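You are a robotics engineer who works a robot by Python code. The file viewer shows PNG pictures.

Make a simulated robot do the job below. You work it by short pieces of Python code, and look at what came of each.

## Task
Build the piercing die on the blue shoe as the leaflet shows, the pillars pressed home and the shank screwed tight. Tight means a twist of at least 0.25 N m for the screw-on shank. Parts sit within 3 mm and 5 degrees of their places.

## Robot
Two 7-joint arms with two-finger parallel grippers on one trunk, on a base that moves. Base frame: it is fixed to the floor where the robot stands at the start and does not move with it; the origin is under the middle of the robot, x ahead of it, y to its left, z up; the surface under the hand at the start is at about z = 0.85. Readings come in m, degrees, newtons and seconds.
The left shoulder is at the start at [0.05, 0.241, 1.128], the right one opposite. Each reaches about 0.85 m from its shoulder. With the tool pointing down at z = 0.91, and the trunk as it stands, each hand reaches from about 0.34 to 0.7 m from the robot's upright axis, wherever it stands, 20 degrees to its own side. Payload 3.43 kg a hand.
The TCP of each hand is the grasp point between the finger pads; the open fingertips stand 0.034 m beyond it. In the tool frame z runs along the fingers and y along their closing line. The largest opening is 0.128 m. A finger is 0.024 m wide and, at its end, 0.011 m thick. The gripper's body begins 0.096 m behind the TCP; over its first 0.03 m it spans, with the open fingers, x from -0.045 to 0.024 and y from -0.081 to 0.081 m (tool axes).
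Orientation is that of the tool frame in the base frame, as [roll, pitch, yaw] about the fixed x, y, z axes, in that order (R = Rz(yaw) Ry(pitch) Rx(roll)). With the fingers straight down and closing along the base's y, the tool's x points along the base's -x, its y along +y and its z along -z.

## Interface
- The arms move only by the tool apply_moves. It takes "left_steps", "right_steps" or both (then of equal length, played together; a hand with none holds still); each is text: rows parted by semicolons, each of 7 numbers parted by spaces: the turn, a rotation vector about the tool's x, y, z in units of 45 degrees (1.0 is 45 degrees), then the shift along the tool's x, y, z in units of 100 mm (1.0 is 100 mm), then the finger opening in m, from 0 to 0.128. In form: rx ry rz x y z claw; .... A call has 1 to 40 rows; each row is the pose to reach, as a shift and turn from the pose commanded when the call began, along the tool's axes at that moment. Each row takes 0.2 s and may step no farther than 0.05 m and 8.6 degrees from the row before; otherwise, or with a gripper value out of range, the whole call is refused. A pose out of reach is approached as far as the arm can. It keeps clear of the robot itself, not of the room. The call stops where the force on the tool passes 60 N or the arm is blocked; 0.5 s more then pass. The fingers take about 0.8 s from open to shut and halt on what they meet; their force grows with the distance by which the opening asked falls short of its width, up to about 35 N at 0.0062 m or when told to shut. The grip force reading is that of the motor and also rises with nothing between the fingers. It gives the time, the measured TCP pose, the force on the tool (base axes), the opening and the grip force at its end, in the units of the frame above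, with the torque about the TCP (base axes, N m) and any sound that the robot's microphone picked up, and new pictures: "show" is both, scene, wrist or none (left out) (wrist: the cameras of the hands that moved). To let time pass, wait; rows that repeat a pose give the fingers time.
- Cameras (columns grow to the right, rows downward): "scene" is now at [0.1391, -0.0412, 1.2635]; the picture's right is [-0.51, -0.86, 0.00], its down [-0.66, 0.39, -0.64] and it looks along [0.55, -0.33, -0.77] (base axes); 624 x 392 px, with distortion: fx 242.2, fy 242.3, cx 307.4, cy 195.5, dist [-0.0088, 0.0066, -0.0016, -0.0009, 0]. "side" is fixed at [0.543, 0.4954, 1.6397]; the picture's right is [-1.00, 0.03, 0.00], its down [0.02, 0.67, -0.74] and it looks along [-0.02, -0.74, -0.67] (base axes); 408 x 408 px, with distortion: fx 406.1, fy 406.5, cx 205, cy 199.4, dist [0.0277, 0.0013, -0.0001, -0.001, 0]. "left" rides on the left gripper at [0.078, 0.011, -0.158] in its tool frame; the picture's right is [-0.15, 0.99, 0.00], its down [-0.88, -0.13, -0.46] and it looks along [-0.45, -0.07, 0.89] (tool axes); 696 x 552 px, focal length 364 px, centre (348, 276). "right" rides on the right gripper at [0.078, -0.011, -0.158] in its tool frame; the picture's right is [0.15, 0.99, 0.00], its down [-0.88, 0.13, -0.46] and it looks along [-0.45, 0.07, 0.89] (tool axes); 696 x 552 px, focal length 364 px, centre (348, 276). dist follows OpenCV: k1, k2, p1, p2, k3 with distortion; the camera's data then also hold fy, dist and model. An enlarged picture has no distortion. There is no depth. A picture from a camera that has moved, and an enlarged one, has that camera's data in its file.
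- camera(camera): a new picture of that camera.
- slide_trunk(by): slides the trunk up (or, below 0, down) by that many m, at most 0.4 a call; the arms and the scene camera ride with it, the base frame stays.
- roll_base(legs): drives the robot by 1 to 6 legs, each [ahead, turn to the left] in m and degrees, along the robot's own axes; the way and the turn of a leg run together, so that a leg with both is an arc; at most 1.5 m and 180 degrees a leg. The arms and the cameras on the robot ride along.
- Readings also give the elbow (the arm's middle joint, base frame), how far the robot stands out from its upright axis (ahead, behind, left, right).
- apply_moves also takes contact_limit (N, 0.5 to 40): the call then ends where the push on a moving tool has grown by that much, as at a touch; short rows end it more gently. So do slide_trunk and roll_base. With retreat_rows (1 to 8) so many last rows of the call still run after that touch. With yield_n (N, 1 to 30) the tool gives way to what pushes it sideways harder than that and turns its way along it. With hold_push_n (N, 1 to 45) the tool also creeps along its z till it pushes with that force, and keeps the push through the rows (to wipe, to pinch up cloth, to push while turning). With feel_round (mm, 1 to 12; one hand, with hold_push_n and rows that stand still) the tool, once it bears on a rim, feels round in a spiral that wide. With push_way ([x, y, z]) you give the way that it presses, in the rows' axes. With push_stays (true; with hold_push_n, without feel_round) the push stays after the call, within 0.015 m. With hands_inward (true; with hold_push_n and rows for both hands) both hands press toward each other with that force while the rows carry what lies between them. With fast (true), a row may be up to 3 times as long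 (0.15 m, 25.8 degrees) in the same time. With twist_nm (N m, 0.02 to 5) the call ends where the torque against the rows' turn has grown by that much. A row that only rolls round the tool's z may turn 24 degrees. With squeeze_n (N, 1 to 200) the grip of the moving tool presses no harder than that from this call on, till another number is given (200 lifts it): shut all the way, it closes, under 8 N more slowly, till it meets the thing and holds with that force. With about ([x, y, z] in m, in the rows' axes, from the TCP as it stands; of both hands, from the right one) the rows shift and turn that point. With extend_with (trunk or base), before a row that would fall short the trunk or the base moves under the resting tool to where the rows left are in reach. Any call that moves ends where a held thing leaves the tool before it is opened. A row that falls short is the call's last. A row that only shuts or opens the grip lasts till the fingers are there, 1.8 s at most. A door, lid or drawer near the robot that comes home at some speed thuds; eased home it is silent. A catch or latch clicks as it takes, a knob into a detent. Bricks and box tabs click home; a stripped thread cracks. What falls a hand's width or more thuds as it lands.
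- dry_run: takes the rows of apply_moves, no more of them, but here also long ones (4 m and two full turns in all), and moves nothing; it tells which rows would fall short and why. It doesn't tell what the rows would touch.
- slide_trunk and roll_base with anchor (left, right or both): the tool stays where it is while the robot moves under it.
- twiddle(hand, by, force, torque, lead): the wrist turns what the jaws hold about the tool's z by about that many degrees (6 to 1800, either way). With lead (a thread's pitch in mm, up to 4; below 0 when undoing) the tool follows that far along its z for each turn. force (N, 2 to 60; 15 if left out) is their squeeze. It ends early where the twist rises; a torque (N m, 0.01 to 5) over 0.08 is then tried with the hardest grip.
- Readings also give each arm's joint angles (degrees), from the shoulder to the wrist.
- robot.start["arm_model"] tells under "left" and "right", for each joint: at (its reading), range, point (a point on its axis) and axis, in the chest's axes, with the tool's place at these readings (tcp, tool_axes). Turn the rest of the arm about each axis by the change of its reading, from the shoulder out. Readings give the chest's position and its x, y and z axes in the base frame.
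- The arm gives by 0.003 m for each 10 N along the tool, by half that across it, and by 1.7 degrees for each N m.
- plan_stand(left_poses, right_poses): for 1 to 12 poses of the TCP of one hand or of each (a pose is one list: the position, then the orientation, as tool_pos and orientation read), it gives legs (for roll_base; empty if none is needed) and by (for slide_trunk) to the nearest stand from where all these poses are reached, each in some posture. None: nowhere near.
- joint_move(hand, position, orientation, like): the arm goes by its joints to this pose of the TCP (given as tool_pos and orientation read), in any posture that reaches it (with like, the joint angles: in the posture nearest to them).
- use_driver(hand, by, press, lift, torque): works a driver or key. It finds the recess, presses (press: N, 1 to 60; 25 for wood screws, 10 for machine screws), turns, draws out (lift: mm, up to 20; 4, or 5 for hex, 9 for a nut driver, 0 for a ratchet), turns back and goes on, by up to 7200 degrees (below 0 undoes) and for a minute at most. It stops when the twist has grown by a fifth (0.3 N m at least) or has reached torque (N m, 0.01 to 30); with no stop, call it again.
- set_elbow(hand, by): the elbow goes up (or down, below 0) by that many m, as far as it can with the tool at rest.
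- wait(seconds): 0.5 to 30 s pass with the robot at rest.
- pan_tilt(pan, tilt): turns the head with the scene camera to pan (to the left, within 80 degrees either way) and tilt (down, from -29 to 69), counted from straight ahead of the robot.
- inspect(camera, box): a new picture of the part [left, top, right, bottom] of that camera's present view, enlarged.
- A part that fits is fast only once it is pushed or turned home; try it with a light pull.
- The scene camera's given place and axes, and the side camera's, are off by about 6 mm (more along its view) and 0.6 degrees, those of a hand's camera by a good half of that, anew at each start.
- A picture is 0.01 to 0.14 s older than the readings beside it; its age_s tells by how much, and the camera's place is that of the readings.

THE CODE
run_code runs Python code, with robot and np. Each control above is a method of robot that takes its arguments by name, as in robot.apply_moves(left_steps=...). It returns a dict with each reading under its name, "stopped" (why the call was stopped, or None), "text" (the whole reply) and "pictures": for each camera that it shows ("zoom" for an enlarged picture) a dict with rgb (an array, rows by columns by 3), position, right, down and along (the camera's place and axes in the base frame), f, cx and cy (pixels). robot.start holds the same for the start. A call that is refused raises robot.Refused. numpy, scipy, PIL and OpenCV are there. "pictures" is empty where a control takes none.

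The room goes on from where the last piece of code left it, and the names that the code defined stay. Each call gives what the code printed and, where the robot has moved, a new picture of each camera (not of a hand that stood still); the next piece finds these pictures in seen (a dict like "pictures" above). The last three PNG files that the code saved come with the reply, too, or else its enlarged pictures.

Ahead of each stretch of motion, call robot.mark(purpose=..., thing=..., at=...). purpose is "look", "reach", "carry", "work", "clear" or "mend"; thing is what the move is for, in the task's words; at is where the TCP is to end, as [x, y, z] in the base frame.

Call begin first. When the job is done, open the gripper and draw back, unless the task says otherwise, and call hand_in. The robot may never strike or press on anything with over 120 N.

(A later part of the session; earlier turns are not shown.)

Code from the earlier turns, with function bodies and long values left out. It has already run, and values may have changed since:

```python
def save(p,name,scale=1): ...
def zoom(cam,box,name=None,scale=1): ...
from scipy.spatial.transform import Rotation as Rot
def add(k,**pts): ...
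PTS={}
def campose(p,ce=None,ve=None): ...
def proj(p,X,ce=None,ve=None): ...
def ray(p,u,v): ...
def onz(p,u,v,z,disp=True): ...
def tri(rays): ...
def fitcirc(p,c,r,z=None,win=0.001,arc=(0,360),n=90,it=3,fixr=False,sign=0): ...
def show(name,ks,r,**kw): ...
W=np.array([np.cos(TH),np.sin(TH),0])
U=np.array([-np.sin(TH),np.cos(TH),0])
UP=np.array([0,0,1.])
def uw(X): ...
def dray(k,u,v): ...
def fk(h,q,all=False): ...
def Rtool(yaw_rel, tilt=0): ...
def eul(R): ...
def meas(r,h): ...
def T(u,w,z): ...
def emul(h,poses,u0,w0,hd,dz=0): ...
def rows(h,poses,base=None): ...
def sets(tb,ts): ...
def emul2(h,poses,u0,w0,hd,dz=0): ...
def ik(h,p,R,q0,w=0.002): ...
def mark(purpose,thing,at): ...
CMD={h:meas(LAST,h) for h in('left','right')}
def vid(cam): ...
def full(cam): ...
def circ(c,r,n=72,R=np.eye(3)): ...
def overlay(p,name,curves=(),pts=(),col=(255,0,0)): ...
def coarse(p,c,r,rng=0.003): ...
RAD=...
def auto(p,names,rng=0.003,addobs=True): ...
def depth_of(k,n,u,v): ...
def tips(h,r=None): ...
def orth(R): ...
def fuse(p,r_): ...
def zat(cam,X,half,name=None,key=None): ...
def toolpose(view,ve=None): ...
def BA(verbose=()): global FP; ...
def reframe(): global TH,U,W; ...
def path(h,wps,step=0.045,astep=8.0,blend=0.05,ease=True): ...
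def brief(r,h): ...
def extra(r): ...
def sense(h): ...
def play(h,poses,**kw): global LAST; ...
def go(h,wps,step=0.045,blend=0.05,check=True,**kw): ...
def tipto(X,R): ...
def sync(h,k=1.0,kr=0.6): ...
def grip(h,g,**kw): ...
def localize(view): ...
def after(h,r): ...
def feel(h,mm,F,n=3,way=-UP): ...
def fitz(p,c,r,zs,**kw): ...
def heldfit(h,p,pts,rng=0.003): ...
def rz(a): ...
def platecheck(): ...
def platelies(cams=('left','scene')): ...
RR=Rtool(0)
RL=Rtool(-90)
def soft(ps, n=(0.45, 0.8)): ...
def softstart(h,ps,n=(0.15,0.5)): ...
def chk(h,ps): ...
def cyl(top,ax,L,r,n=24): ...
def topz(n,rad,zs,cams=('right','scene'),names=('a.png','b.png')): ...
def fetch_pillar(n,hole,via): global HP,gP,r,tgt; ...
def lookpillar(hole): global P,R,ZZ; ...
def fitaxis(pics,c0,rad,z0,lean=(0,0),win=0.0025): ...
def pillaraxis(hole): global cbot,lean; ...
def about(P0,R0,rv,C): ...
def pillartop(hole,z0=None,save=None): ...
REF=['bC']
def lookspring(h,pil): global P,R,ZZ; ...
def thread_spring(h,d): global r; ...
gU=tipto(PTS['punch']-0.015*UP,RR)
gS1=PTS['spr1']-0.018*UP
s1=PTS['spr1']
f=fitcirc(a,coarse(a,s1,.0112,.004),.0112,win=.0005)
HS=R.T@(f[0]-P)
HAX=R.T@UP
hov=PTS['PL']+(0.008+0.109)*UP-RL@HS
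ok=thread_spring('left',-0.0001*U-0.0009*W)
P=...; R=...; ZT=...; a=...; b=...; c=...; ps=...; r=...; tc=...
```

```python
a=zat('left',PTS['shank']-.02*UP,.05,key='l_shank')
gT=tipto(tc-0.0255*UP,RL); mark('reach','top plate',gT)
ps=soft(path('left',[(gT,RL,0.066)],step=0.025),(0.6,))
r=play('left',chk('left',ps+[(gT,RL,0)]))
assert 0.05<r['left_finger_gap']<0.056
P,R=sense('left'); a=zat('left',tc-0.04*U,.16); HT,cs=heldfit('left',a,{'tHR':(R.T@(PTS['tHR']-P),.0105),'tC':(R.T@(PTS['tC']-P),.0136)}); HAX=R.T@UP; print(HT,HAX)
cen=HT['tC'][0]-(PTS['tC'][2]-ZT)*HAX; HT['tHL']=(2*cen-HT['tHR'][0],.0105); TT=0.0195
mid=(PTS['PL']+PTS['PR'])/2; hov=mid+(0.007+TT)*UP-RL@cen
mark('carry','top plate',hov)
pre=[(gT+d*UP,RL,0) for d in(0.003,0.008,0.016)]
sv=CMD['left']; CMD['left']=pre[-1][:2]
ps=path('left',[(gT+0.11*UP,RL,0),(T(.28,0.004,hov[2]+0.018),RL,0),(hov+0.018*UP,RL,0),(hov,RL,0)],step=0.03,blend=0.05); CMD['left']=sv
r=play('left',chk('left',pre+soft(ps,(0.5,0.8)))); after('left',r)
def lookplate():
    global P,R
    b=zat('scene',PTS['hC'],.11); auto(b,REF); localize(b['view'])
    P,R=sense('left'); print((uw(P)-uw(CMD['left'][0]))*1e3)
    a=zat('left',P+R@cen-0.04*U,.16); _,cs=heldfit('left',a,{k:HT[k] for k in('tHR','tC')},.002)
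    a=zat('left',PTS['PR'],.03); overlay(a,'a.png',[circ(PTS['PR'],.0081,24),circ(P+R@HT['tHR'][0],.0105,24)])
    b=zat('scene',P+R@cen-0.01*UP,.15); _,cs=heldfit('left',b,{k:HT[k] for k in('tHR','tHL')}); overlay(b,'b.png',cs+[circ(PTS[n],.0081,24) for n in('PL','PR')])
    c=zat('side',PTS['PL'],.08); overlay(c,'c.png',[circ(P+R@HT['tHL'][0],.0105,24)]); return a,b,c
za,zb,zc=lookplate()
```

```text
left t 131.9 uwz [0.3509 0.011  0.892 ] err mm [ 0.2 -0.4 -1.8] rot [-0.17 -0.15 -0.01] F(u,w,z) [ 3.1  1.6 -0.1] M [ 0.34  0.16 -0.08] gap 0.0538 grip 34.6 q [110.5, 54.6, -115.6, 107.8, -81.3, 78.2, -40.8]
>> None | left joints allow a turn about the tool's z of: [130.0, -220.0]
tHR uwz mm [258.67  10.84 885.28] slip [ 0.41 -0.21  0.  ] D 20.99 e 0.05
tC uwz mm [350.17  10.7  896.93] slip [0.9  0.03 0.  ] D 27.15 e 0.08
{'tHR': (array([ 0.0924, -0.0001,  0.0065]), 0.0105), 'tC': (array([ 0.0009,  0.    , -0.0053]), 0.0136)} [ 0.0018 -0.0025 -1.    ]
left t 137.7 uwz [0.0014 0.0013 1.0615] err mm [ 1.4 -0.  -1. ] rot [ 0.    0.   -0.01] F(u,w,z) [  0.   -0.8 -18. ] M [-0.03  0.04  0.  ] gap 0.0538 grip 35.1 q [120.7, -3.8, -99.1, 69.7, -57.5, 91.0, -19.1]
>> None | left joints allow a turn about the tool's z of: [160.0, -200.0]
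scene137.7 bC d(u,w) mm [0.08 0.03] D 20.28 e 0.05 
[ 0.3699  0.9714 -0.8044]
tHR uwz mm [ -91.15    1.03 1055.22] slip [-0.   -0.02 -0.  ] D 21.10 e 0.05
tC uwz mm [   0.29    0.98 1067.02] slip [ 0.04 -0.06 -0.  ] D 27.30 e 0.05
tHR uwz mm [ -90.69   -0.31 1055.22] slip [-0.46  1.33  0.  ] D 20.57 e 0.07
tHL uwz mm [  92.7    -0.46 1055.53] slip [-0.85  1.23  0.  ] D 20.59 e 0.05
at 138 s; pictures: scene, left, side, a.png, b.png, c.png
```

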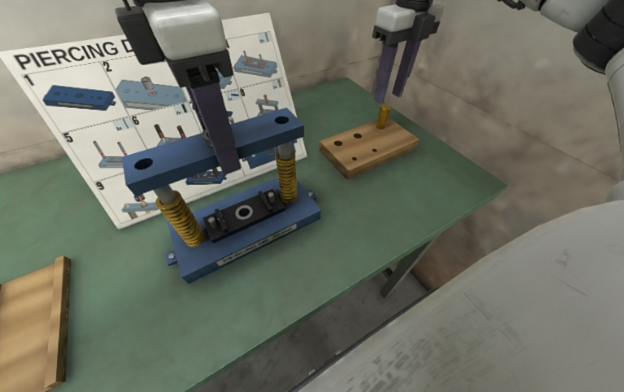

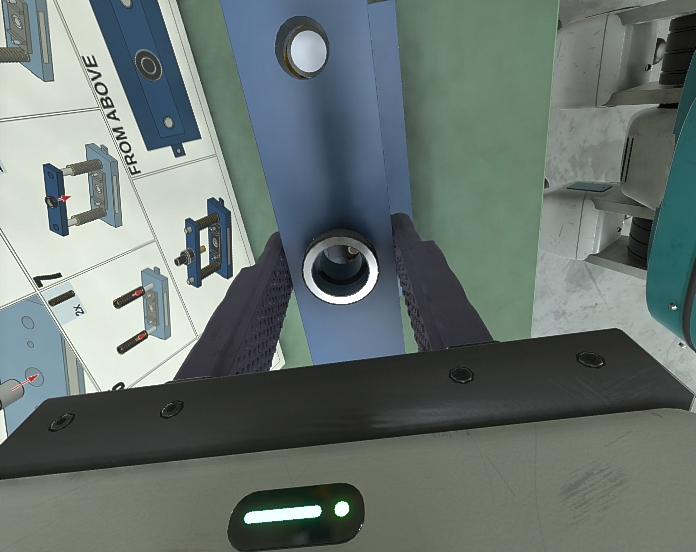

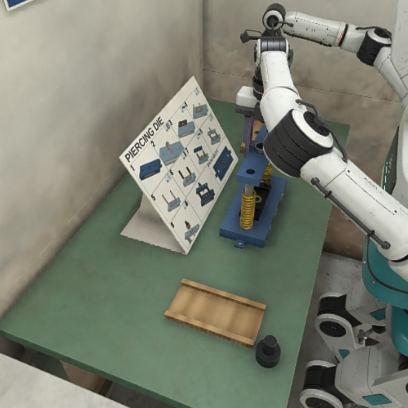

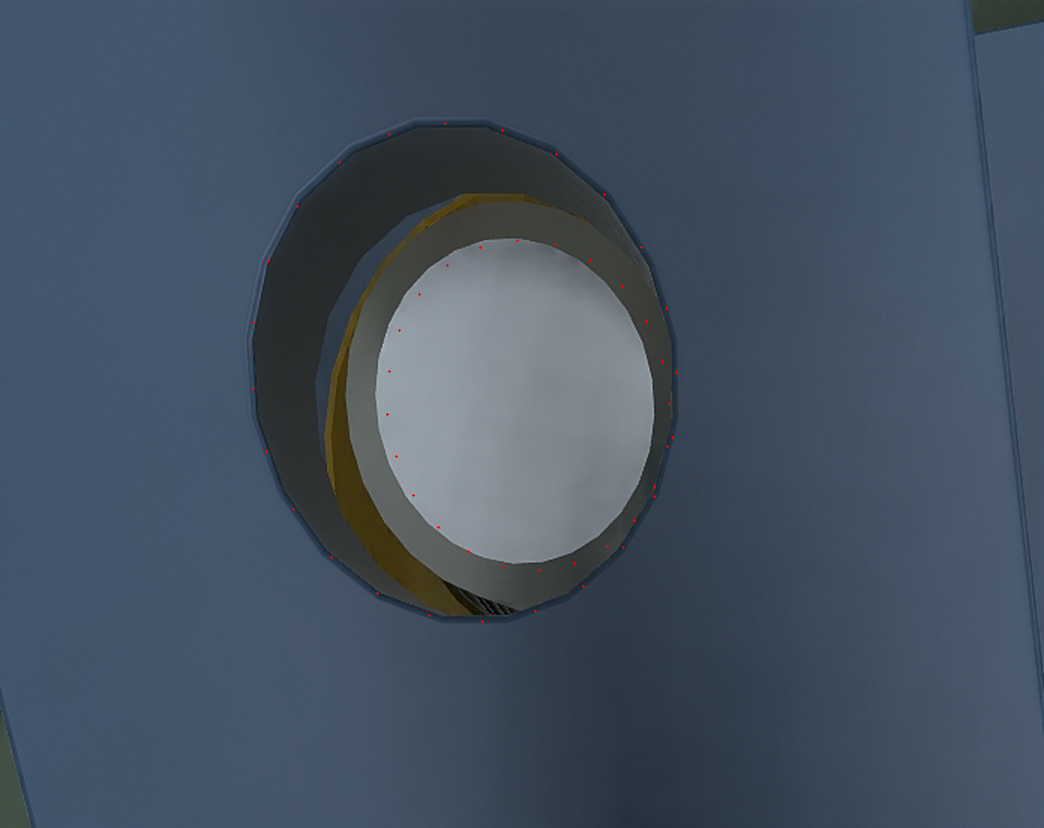

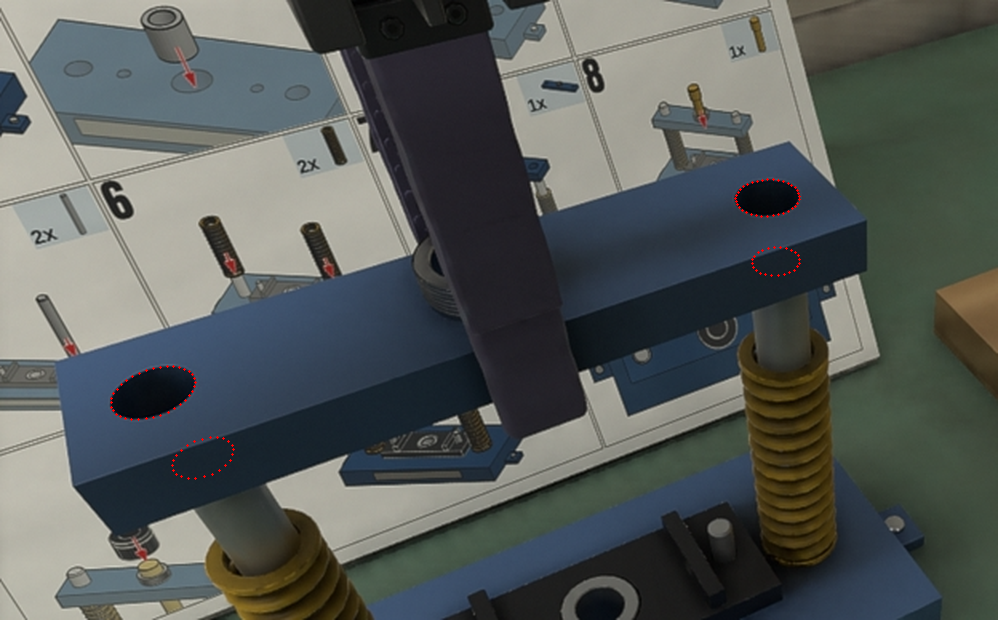

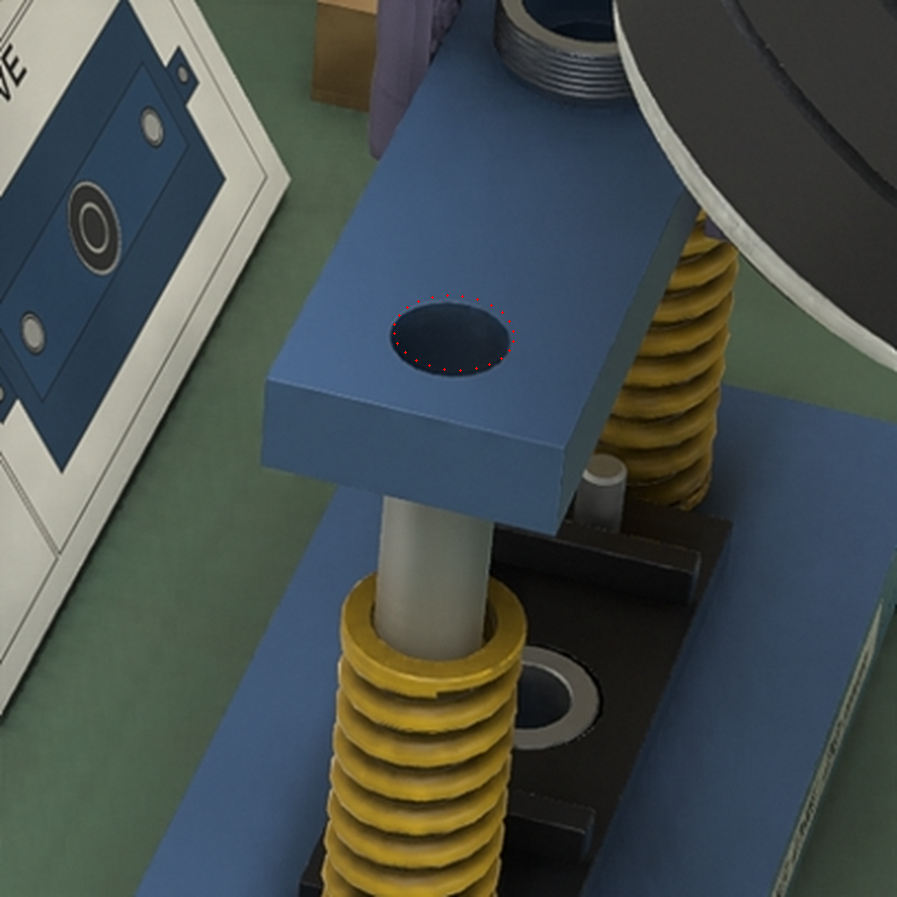

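```python
RAD['PR']=RAD['PL']=.0081
auto(za,['PR']); localize(za['view']); P,R=sense('left')
def tricirc(pics,c,rad):
    rs=[]
    for p in pics:
        f=fitcirc(p,coarse(p,c,rad),rad,win=.0005); rs.append(ray(p,*proj(p,f[0])))
    t=tri(rs); return t,[round(float(np.linalg.norm(np.cross(t-c_,d_)))*1e3,2) for c_,d_ in rs]
tr,e1=tricirc([za,zb],P+R@HT['tHR'][0],.0104); tl,e2=tricirc([zb,zc],P+R@HT['tHL'][0],.0104)
print((uw(tr)-uw(PTS['PR']))*1e3,e1,(uw(tl)-uw(PTS['PL']))*1e3,e2); ax=R@HAX; print(np.degrees([ax@U,ax@W]),(uw(P)-uw(CMD['left'][0]))*1e3)
```

```text
left137.7 PR d(u,w) mm [-0.34  0.73] D 15.91 e 0.00 
[ 0.8397  0.4852 24.8794] [0.0, 0.0] [ 1.13    1.1054 25.0418] [0.08, 0.08]
[-0.121   0.2407] [ 0.6838  0.2918 -0.8452]
at 138 s; pictures: none, as the robot has not moved
```

```python
P0,R0=CMD['left']; P1=P0-0.0007*U-0.0006*W; R1=rz(0.1)@R0
mark('carry','top plate',P1-0.047*UP)
r=play('left',chk('left',[(P1-z*1e-3*UP,R1,0) for z in(2,4,6,8,11,15,20,25,30,35,40,44,47,50,53)]),contact_limit=12); after('left',r)
P,R=sense('left'); print('plate bottom over shoe',((P+R@cen)[2]-TT-PTS['hC'][2])*1e3)
zat('scene',PTS['hC']+0.12*UP,.16,'a.png');zat('side',PTS['PL']-.02*UP,.08,'b.png')
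```

```text
left t 141.4 uwz [0.0002 0.0001 1.0167] err mm [ 0.7 -0.2  7.2] rot [-0.04 -0.09 -0.11] F(u,w,z) [  1.3   1.6 -16.2] M [-0.04 -0.09  0.03] gap 0.0538 grip 34.8 q [117.5, -3.3, -101.8, 74.3, -60.0, 85.7, -16.8]
>> stopped in row 15 (left hand): the force on the tool changed by as much as was asked; the commanded pose now lies on the row's line, as far along as the tool got | left joints allow a turn about the tool's z of: [160.0, -180.0] | stopped in row 15 (left hand): the force on the tool changed by as much as was asked; the commanded pose now lies on the row's line, as far along as the tool got
plate bottom over shoe 111.19541466771676
at 141 s; pictures: scene, left, side, a.png, b.png
```

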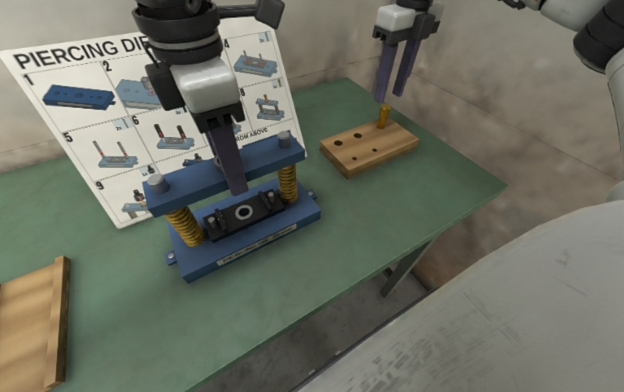

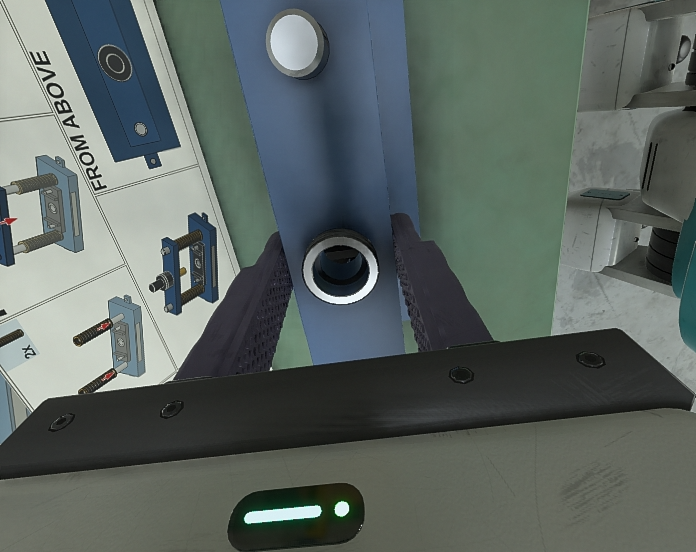

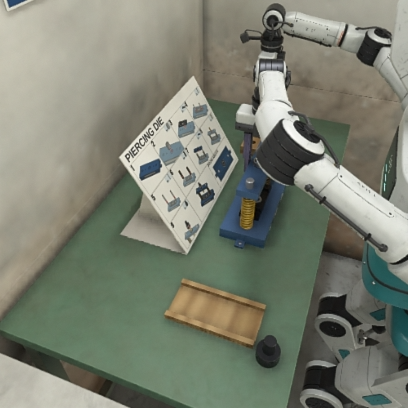

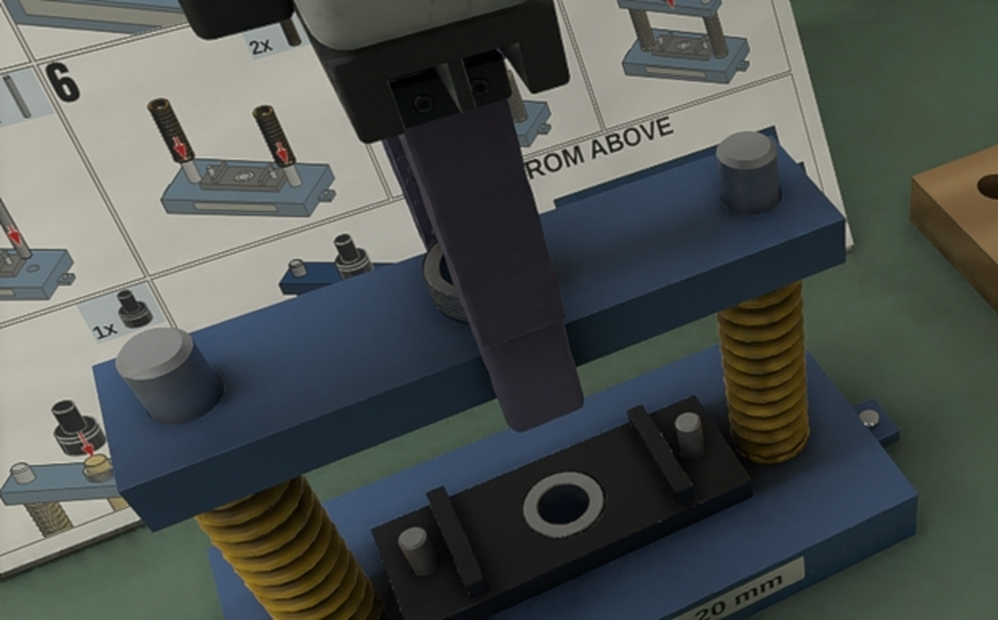

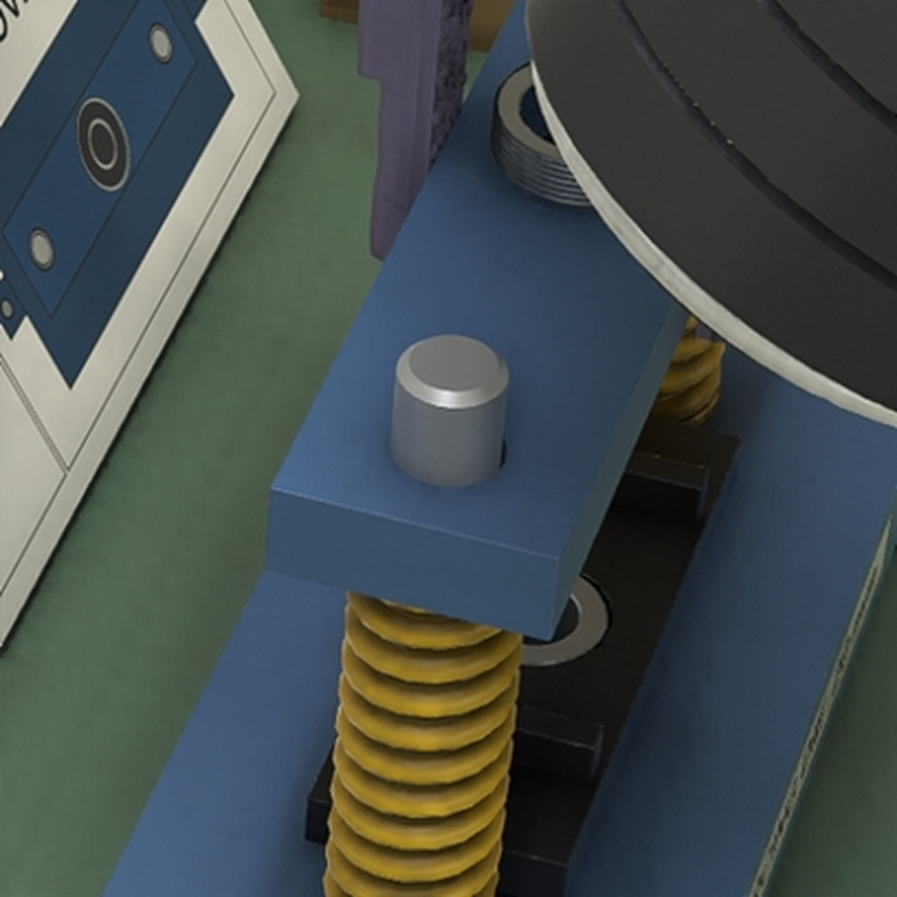

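```python
P0=CMD['left'][0]; CMD['left']=(P0,R1); mark('clear','top plate',P0+0.075*UP)
r=play('left',[(P0-0.0025*UP,R1,0),(P0-0.0025*UP,R1,0.074)])
assert r['left_finger_gap']>0.065
a=zat('left',PTS['PR'],.03); auto(a,['PR']); localize(a['view']); P,R=sense('left')
nk=np.array([*mid[:2],PTS['hC'][2]+.1097+TT+.0117]); a=zat('left',nk,.04); z=fitz(a,nk,.0136,nk[2]+np.arange(-.005,.005,.0002)); print('neck top',z,nk[2])
sh=PTS['shank']; print(uw(sh))
gK=tipto(np.array([*sh[:2],0.85+0.007]),RL); c=CMD['left'][0]
mark('reach','shank',gK+0.08*UP)
ps=soft(path('left',[(c+0.085*UP,RL,0.074),(T(.2,-.04,1.09),RL,0.074),(gK+0.12*UP,RL,0.074),(gK+0.08*UP,RL,0.074)],step=0.042,blend=0.03),(0.6,))
print(robot.dry_run(left_steps=rows('left',ps+[(gK,RL,0.07)]))['text'])
r=play('left',chk('left',ps))
b=zat('scene',PTS['hC'],.11); auto(b,REF); b=zat('scene',nk,.13); auto(b,['PL','PR']); localize(b['view'])
zb=zat('scene',nk,.04); zc=zat('side',nk,.05); nk,e=tricirc([zb,zc],nk,.0136); print('neck',uw(nk),e); PTS['nk']=nk; RAD['nk']=.0136
overlay(zb,'a.png',[circ(nk,.0136,24)])
a=zat('left',sh-.03*UP,.05); overlay(a,'b.png',cyl(sh,UP,.03,.0125)+cyl(np.array([*sh[:2],.88]),UP,.03,.025)); zk=a
zat('side',PTS['hC']+0.09*UP,.15,'c.png')
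```

```text
left t 142.9 uwz [0.0005 0.0007 1.0137] err mm [ 0.7  0.2 -0.2] rot [-0.09  0.04 -0.01] F(u,w,z) [-0.  -0.3  0.2] M [-0.01  0.    0.01] gap 0.074 grip 0.0 q [117.1, -3.4, -101.9, 74.2, -60.2, 85.5, -16.9]
>> None | left joints allow a turn about the tool's z of: [160.0, -180.0]
left142.9 PR d(u,w) mm [-0.02  0.6 ] D 15.86 e 0.00 
neck top 1.02041566007852 1.02021566007852
[ 0.4056 -0.1422  0.9134]
every row is in reach
left t 146.6 uwz [ 0.4062 -0.1427  0.9711] err mm [-0.3  0.8  0.1] rot [-0.   -0.   -0.01] F(u,w,z) [-0.6 -0.5 -1. ] M [ 0.    0.01 -0.02] gap 0.074 grip 0.0 q [123.3, 85.0, -105.2, 136.1, -75.0, 100.3, -38.4]
>> None | left joints allow a turn about the tool's z of: [130.0, -210.0]
scene146.6 bC d(u,w) mm [0.09 0.03] D 20.28 e 0.05 
scene146.6 PL d(u,w) mm [0.22 0.24] D 15.94 e 0.03 
scene146.6 PR d(u,w) mm [-0.01 -0.21] D 15.89 e 0.05 
neck [-0.0003 -0.0001  1.0209] [0.08, 0.08]
at 147 s; pictures: scene, left, side, a.png, b.png, c.png
```

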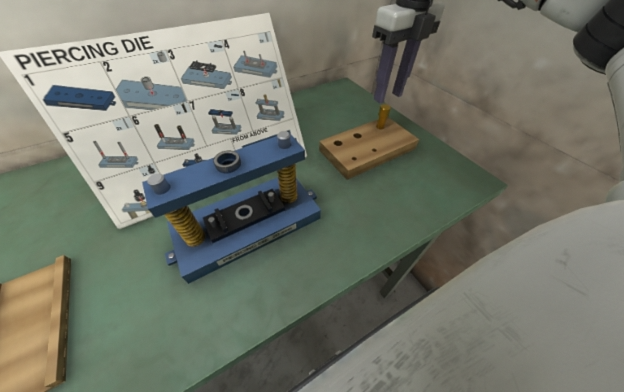

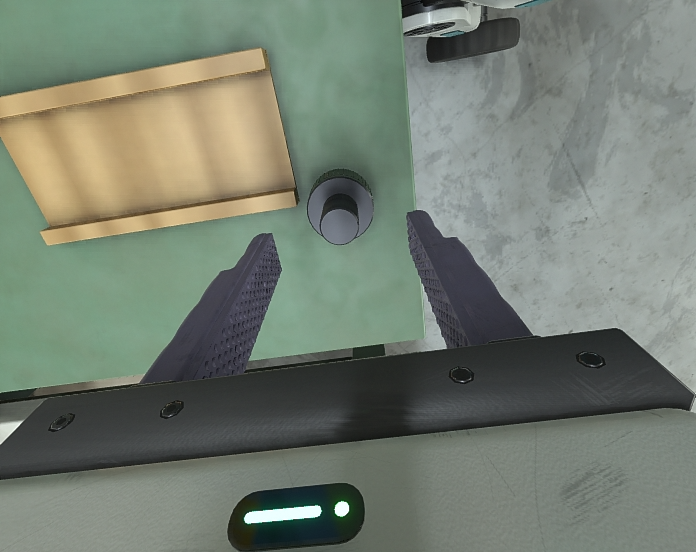

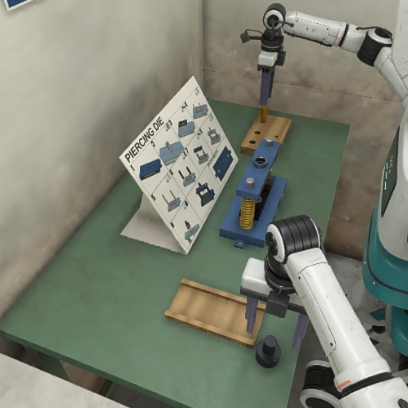

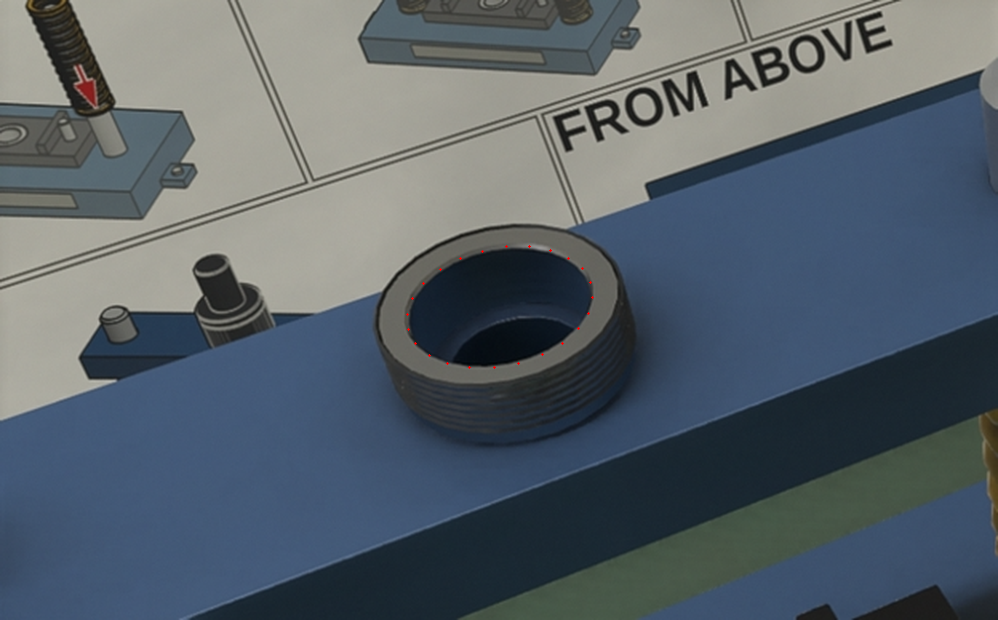

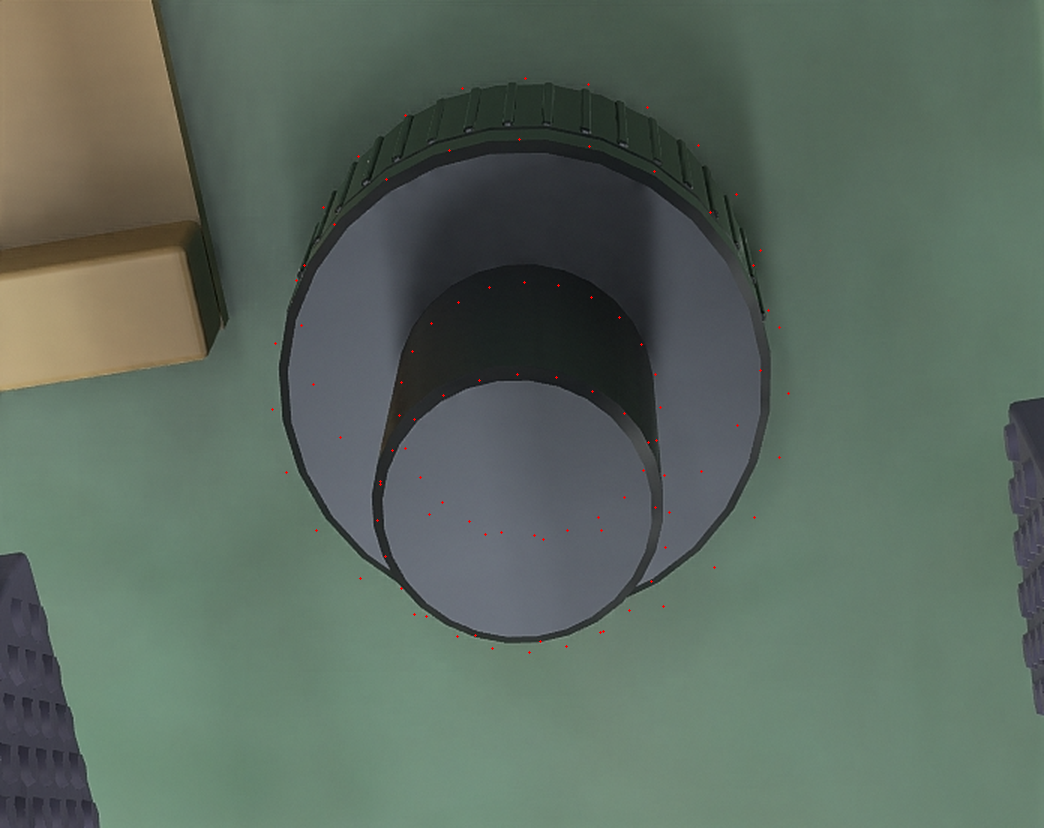

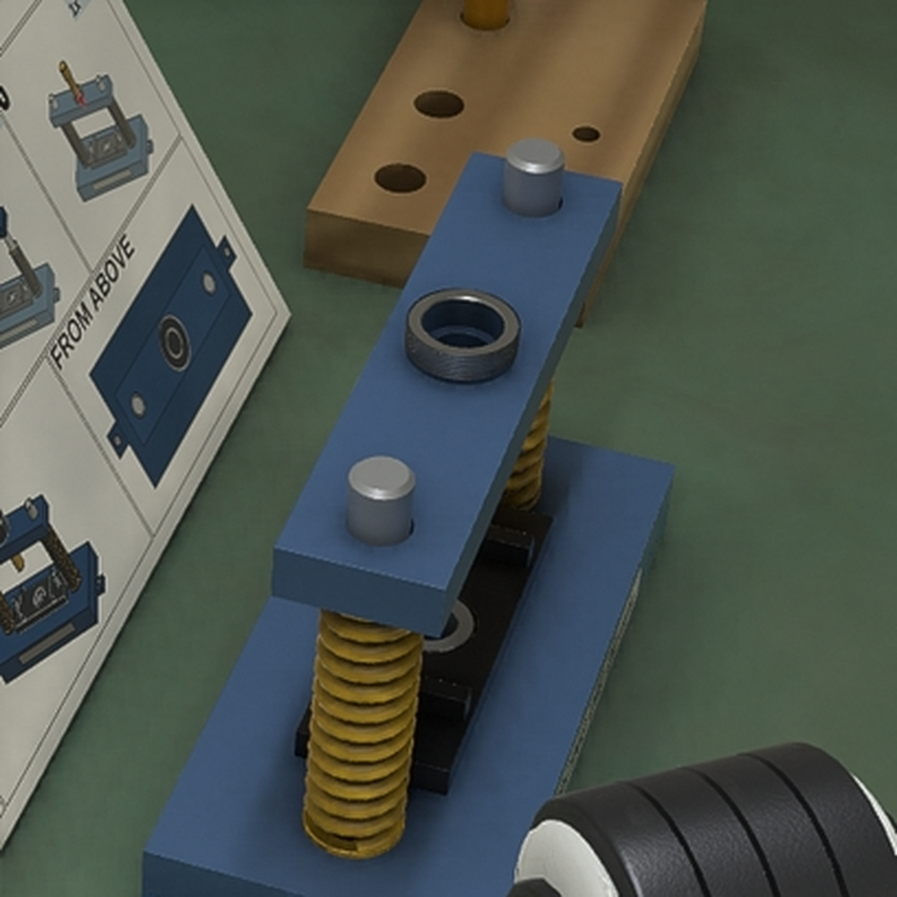

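```python
pu=PTS['punch']; za=zat('right',pu-.01*UP,.04); zb=zat('scene',pu-.02*UP,.08); zc=zat('side',pu-.02*UP,.08)
pt,e=tricirc([za,zb],pu,.0118); print(uw(pt),uw(pu),e)
cb_,ln,rr,e=fitaxis([(zb,.885,.908),(zc,.885,.908)],pu,.01,.896); print(uw(cb_),np.degrees([ln@U,ln@W]),rr,e)
overlay(zb,'a.png',cyl(pt,UP,.023,.0128)+[circ(pt,.0118,24)]); overlay(za,'b.png',cyl(pt,UP,.023,.0128)+[circ(pt,.0118,24)])
P,R=sense('right'); print((uw(P)-uw(CMD['right'][0]))*1e3)
```

```text
[-0.4101  0.0898  0.9378] [-0.4098  0.0897  0.9371] [0.31, 0.31]
[-0.41   0.09   0.896] [ 0.4369 -0.2663] 0.009729753656021172 0.1087399974664576
[ 0.9736 -0.4541 -1.2172]
at 147 s; pictures: a.png, b.png
```

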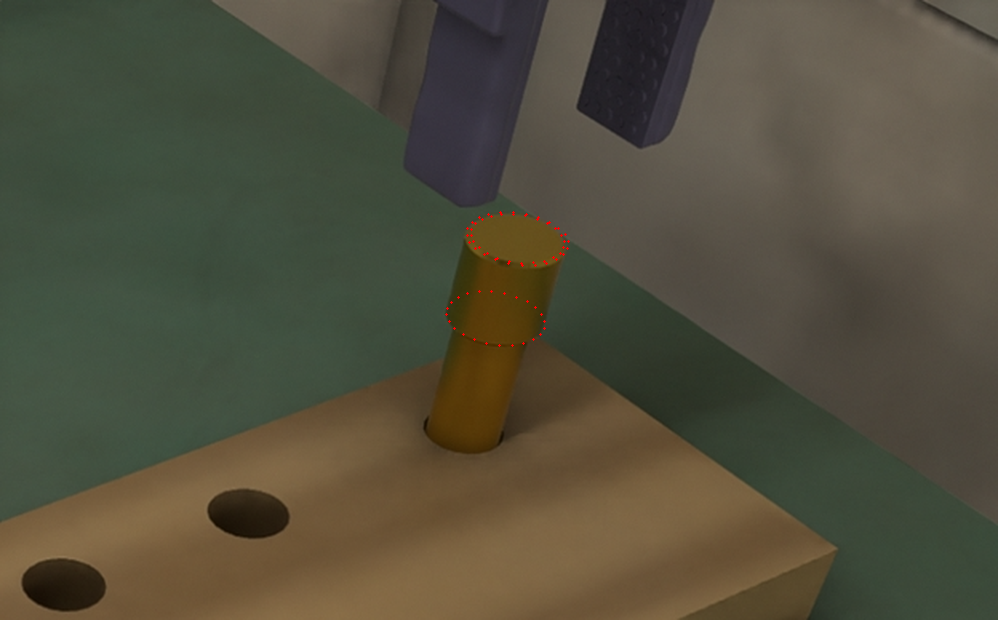

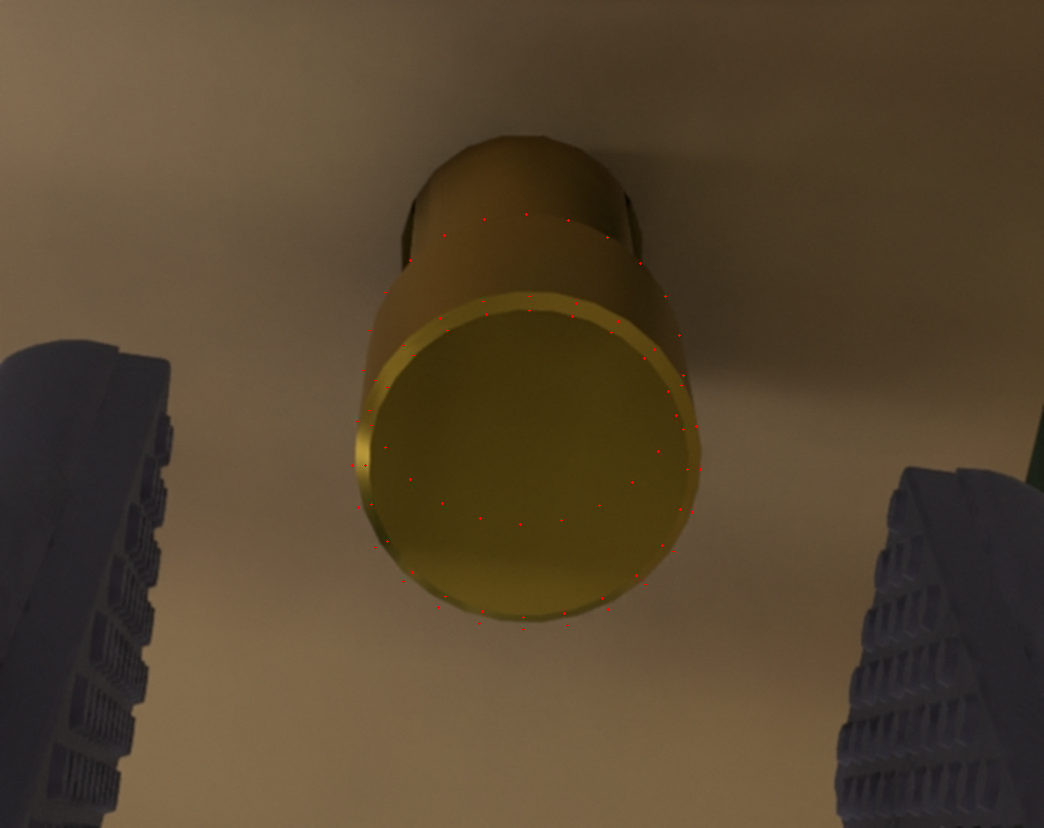

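```python
CMD['right']=(CMD['right'][0]-0.001*UP+0.0003*U,CMD['right'][1])
gU=tipto(pt-0.0165*UP,RR); mark('reach','punch',gU)
ps=soft(path('right',[(gU,RR,0.04)],step=0.025),(0.6,))
r=play('right',chk('right',ps+[(gU,RR,0)]))
assert 0.022<r['right_finger_gap']<0.027
a=zat('right',pt,.03); f=fitcirc(a,coarse(a,pt,.0117),.0117,win=.0004); P,R=sense('right'); HU=R.T@(f[0]-P); HAX=R.T@UP; print(HU,HAX,f[1:])
hov=nk+(0.006+0.086)*UP-RR@HU; mark('carry','punch',hov)
ps=path('right',[(gU+0.085*UP,RR,0),(T(-.22,.03,hov[2]+0.024),RR,0),(hov+0.024*UP,RR,0),(hov,RR,0)],step=0.036,blend=0.04)
r=play('right',chk('right',softstart('right',soft(ps,(0.55,0.85)),(0.2,0.55)))); after('right',r)
a=zat('right',nk,.16); auto(a,['PL','PR']); localize(a['view']); P,R=sense('right'); print((uw(P)-uw(CMD['right'][0]))*1e3)
b=zat('scene',PTS['hC'],.11); auto(b,REF); b=zat('scene',nk,.13); auto(b,['PL','PR']); localize(b['view']); ZZ={}
for cam,n in(('right','a.png'),('scene','b.png'),('side','c.png')):
    zz=zat(cam,nk+0.03*UP,.04 if cam=='right' else .07); overlay(zz,n,cyl(P+R@HU,R@HAX,.085,.0099)+[circ(nk,.0136,24)]); ZZ[cam]=zz
cbot,lean,rr,e=fitaxis([(ZZ['right'],1.032,1.06),(ZZ['scene'],1.032,1.08),(ZZ['side'],1.032,1.075)],P+R@HU,.0099,1.028)
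print('bottom err',((uw(cbot)-uw(nk))*1e3).round(2),'lean',np.degrees([lean@U,lean@W]),rr,e,'top',(uw(P+R@HU)-uw(nk))*1e3)
```

```text
right t 148.3 uwz [-0.4087  0.09    0.9549] err mm [ 0.7  1.2 -0.4] rot [-0.17 -0.15  0.29] F(u,w,z) [-0.5  0.5 -0.3] M [-0.02  0.01 -0.01] gap 0.0248 grip 34.6 q [103.4, 60.3, -99.1, 66.8, -85.1, 94.8, 6.3]
>> None | right joints allow a turn about the tool's z of: [160.0, -170.0]
[-0.0007 -0.0002  0.0178] [ 0.0031  0.0019 -1.    ] (np.float64(0.011986332772767665), np.float64(0.07909667724141818))
right t 152.8 uwz [ 0.0007 -0.0006  1.1303] err mm [-0.6  1.5 -0.4] rot [-0.22 -0.01  0.29] F(u,w,z) [-0.4  0.3 -1.7] M [-0.02  0.03  0.  ] gap 0.0248 grip 34.8 q [130.8, 21.0, -102.0, 85.6, -52.8, 96.8, 62.9]
>> None | right joints allow a turn about the tool's z of: [130.0, -240.0]
right152.8 PL d(u,w) mm [-0.19  0.59] D 16.24 e 0.02 
right152.8 PR d(u,w) mm [-0.64  0.46] D 16.12 e 0.05 
[ 1.7543 -1.7722 -1.372 ]
scene152.8 bC d(u,w) mm [ 0.06 -0.01] D 20.25 e 0.05 
scene152.8 PL d(u,w) mm [0.22 0.19] D 15.95 e 0.03 
scene152.8 PR d(u,w) mm [ 0.06 -0.22] D 15.95 e 0.05 
bottom err [ 0.45 -1.22  7.14] lean [0.9021 0.3087] 0.00996135239228011 0.061116131161108686 top [ 1.7079 -1.7447 90.6265]
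at 153 s; pictures: scene, right, side, a.png, b.png, c.png
```

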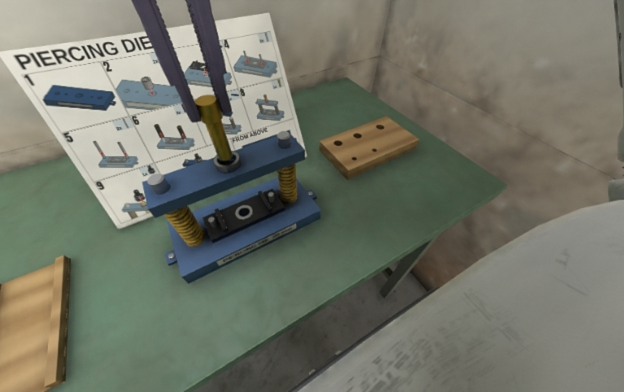

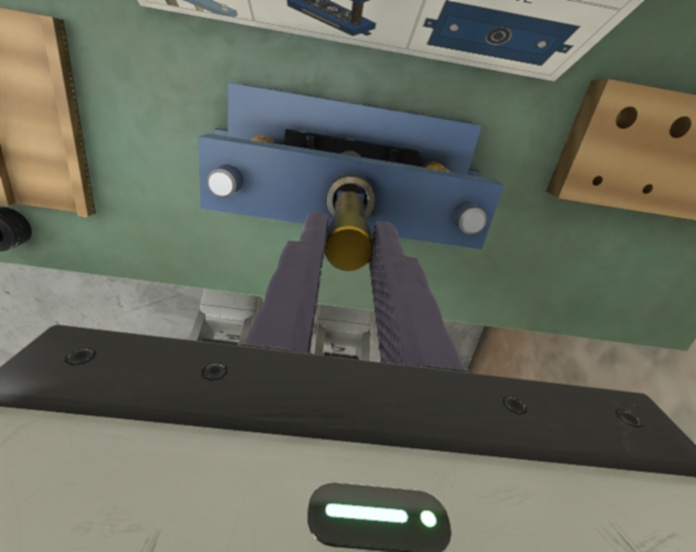

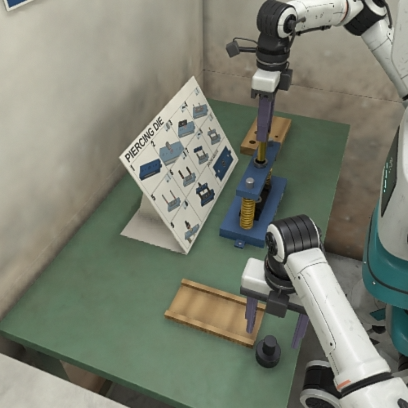

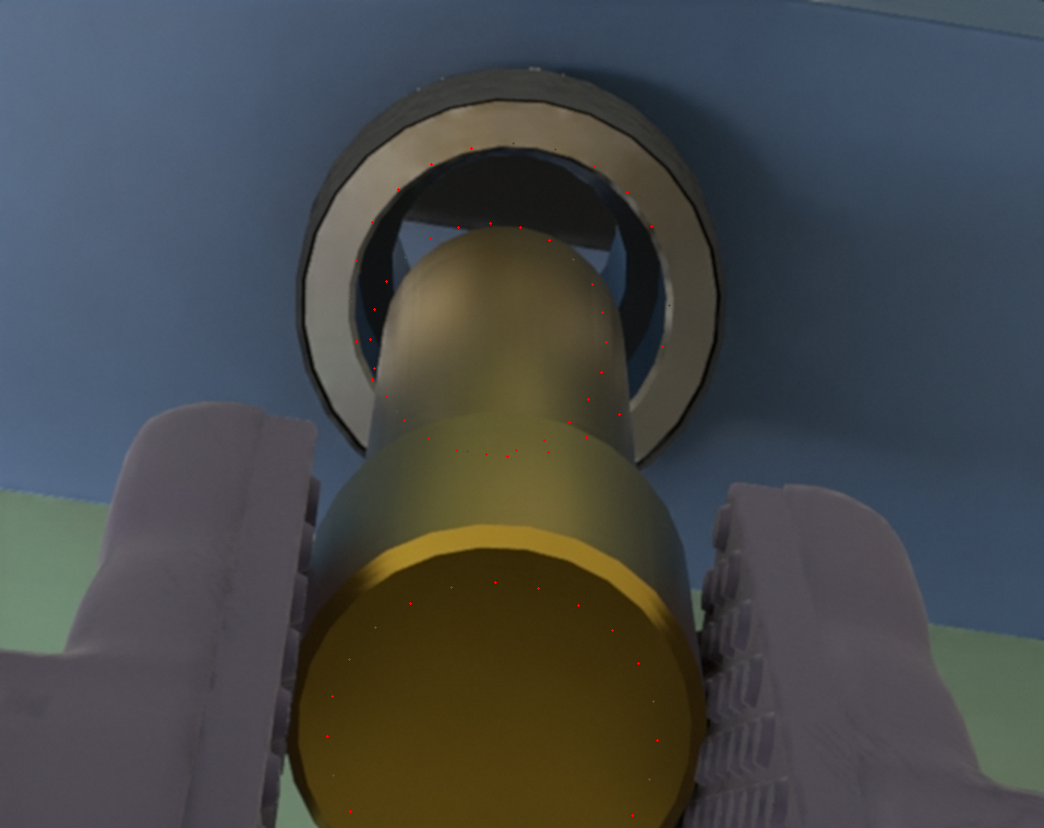

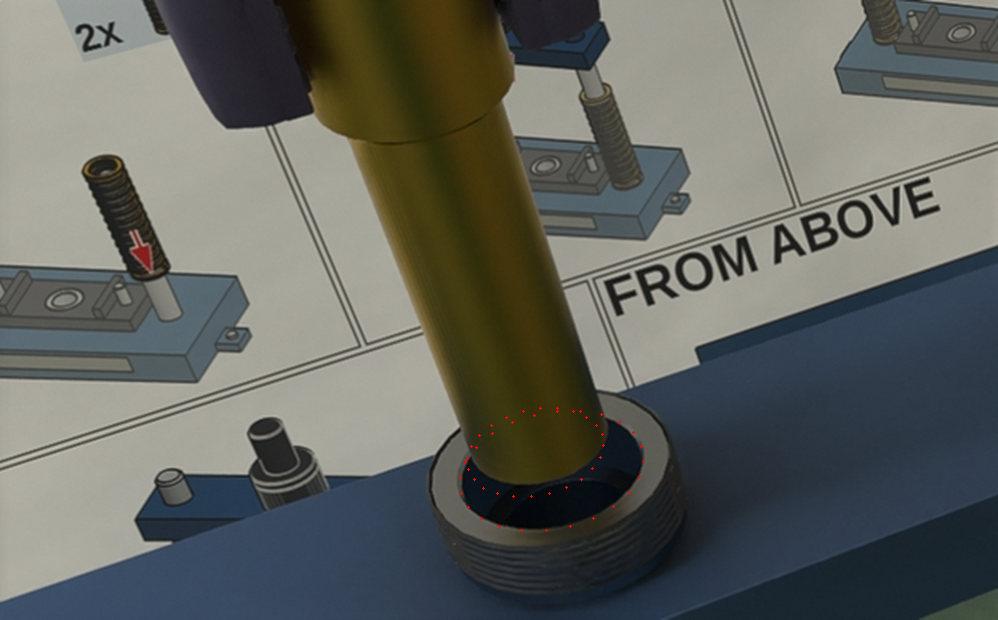

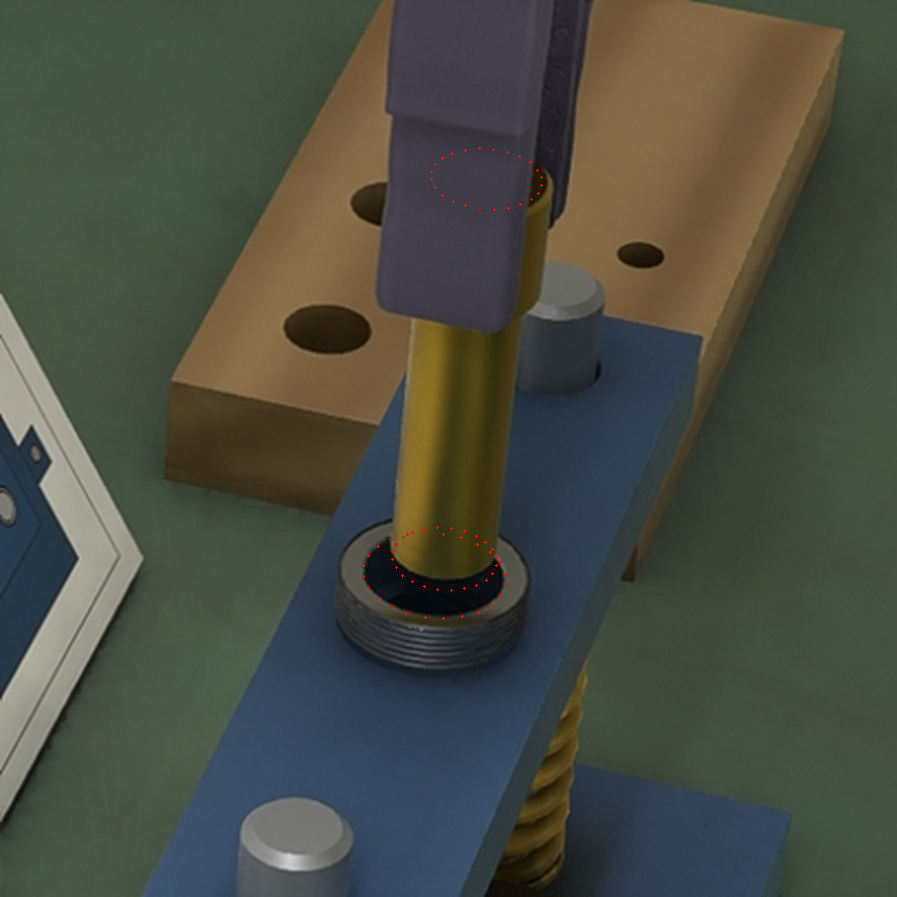

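```python
P0,R0=CMD['right']; P1,R1=about(P0,R0,np.cross(np.radians(0.65)*U,UP),cbot); P1=P1+0.0009*W-0.0002*U
mark('carry','punch',P1-0.073*UP)
r=play('right',[(P1-z*UP,R1,0) for z in(0.004,0.009,0.012)])
def lookpunch():
    global P,R,cbot,lean
    a=zat('right',nk,.16); auto(a,['PL','PR']); localize(a['view']); P,R=sense('right'); print((uw(P)-uw(CMD['right'][0]))*1e3)
    b=zat('scene',PTS['hC'],.11); auto(b,REF); b=zat('scene',nk,.13); auto(b,['PL','PR']); localize(b['view'])
    for cam,n in(('right','a.png'),('scene','b.png'),('side','c.png')): ZZ[cam]=zat(cam,nk+0.025*UP,.04 if cam=='right' else .06,n)
    cbot,lean,rr,e=fitaxis([(ZZ['right'],1.022,1.048),(ZZ['scene'],1.022,1.068),(ZZ['side'],1.024,1.063)],P+R@HU,.0099,1.018)
    print('bottom err',((uw(cbot)-uw(nk))*1e3).round(2),'lean',np.degrees([lean@U,lean@W]),rr,e,'top',(uw(P+R@HU)-uw(nk))*1e3)
lookpunch()
```

```text
right t 153.7 uwz [ 0.0003 -0.0002  1.1168] err mm [-0.7  2.6 -1.8] rot [-0.01  0.11  0.09] F(u,w,z) [-0.7  0.3 -2.4] M [0.02 0.02 0.02] gap 0.0248 grip 34.9 q [130.8, 21.9, -103.6, 87.4, -52.5, 94.6, 62.6]
>> None | right joints allow a turn about the tool's z of: [130.0, -240.0]
right153.7 PL d(u,w) mm [0.86 0.02] D 16.26 e 0.02 
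right153.7 PR d(u,w) mm [ 0.36 -0.42] D 16.14 e 0.05 
[ 1.2787 -2.6514 -0.6307]
scene153.7 bC d(u,w) mm [ 0.02 -0.03] D 20.23 e 0.05 
scene153.7 PL d(u,w) mm [0.19 0.15] D 15.94 e 0.03 
scene153.7 PR d(u,w) mm [ 0.04 -0.28] D 15.95 e 0.05 
bottom err [-0.23 -1.64 -2.86] lean [0.0123 0.6587] 0.009978454666780386 0.08553464767770436 top [ 0.0616 -1.7827 79.3589]
at 154 s; pictures: scene, right, side, a.png, b.png, c.png
```

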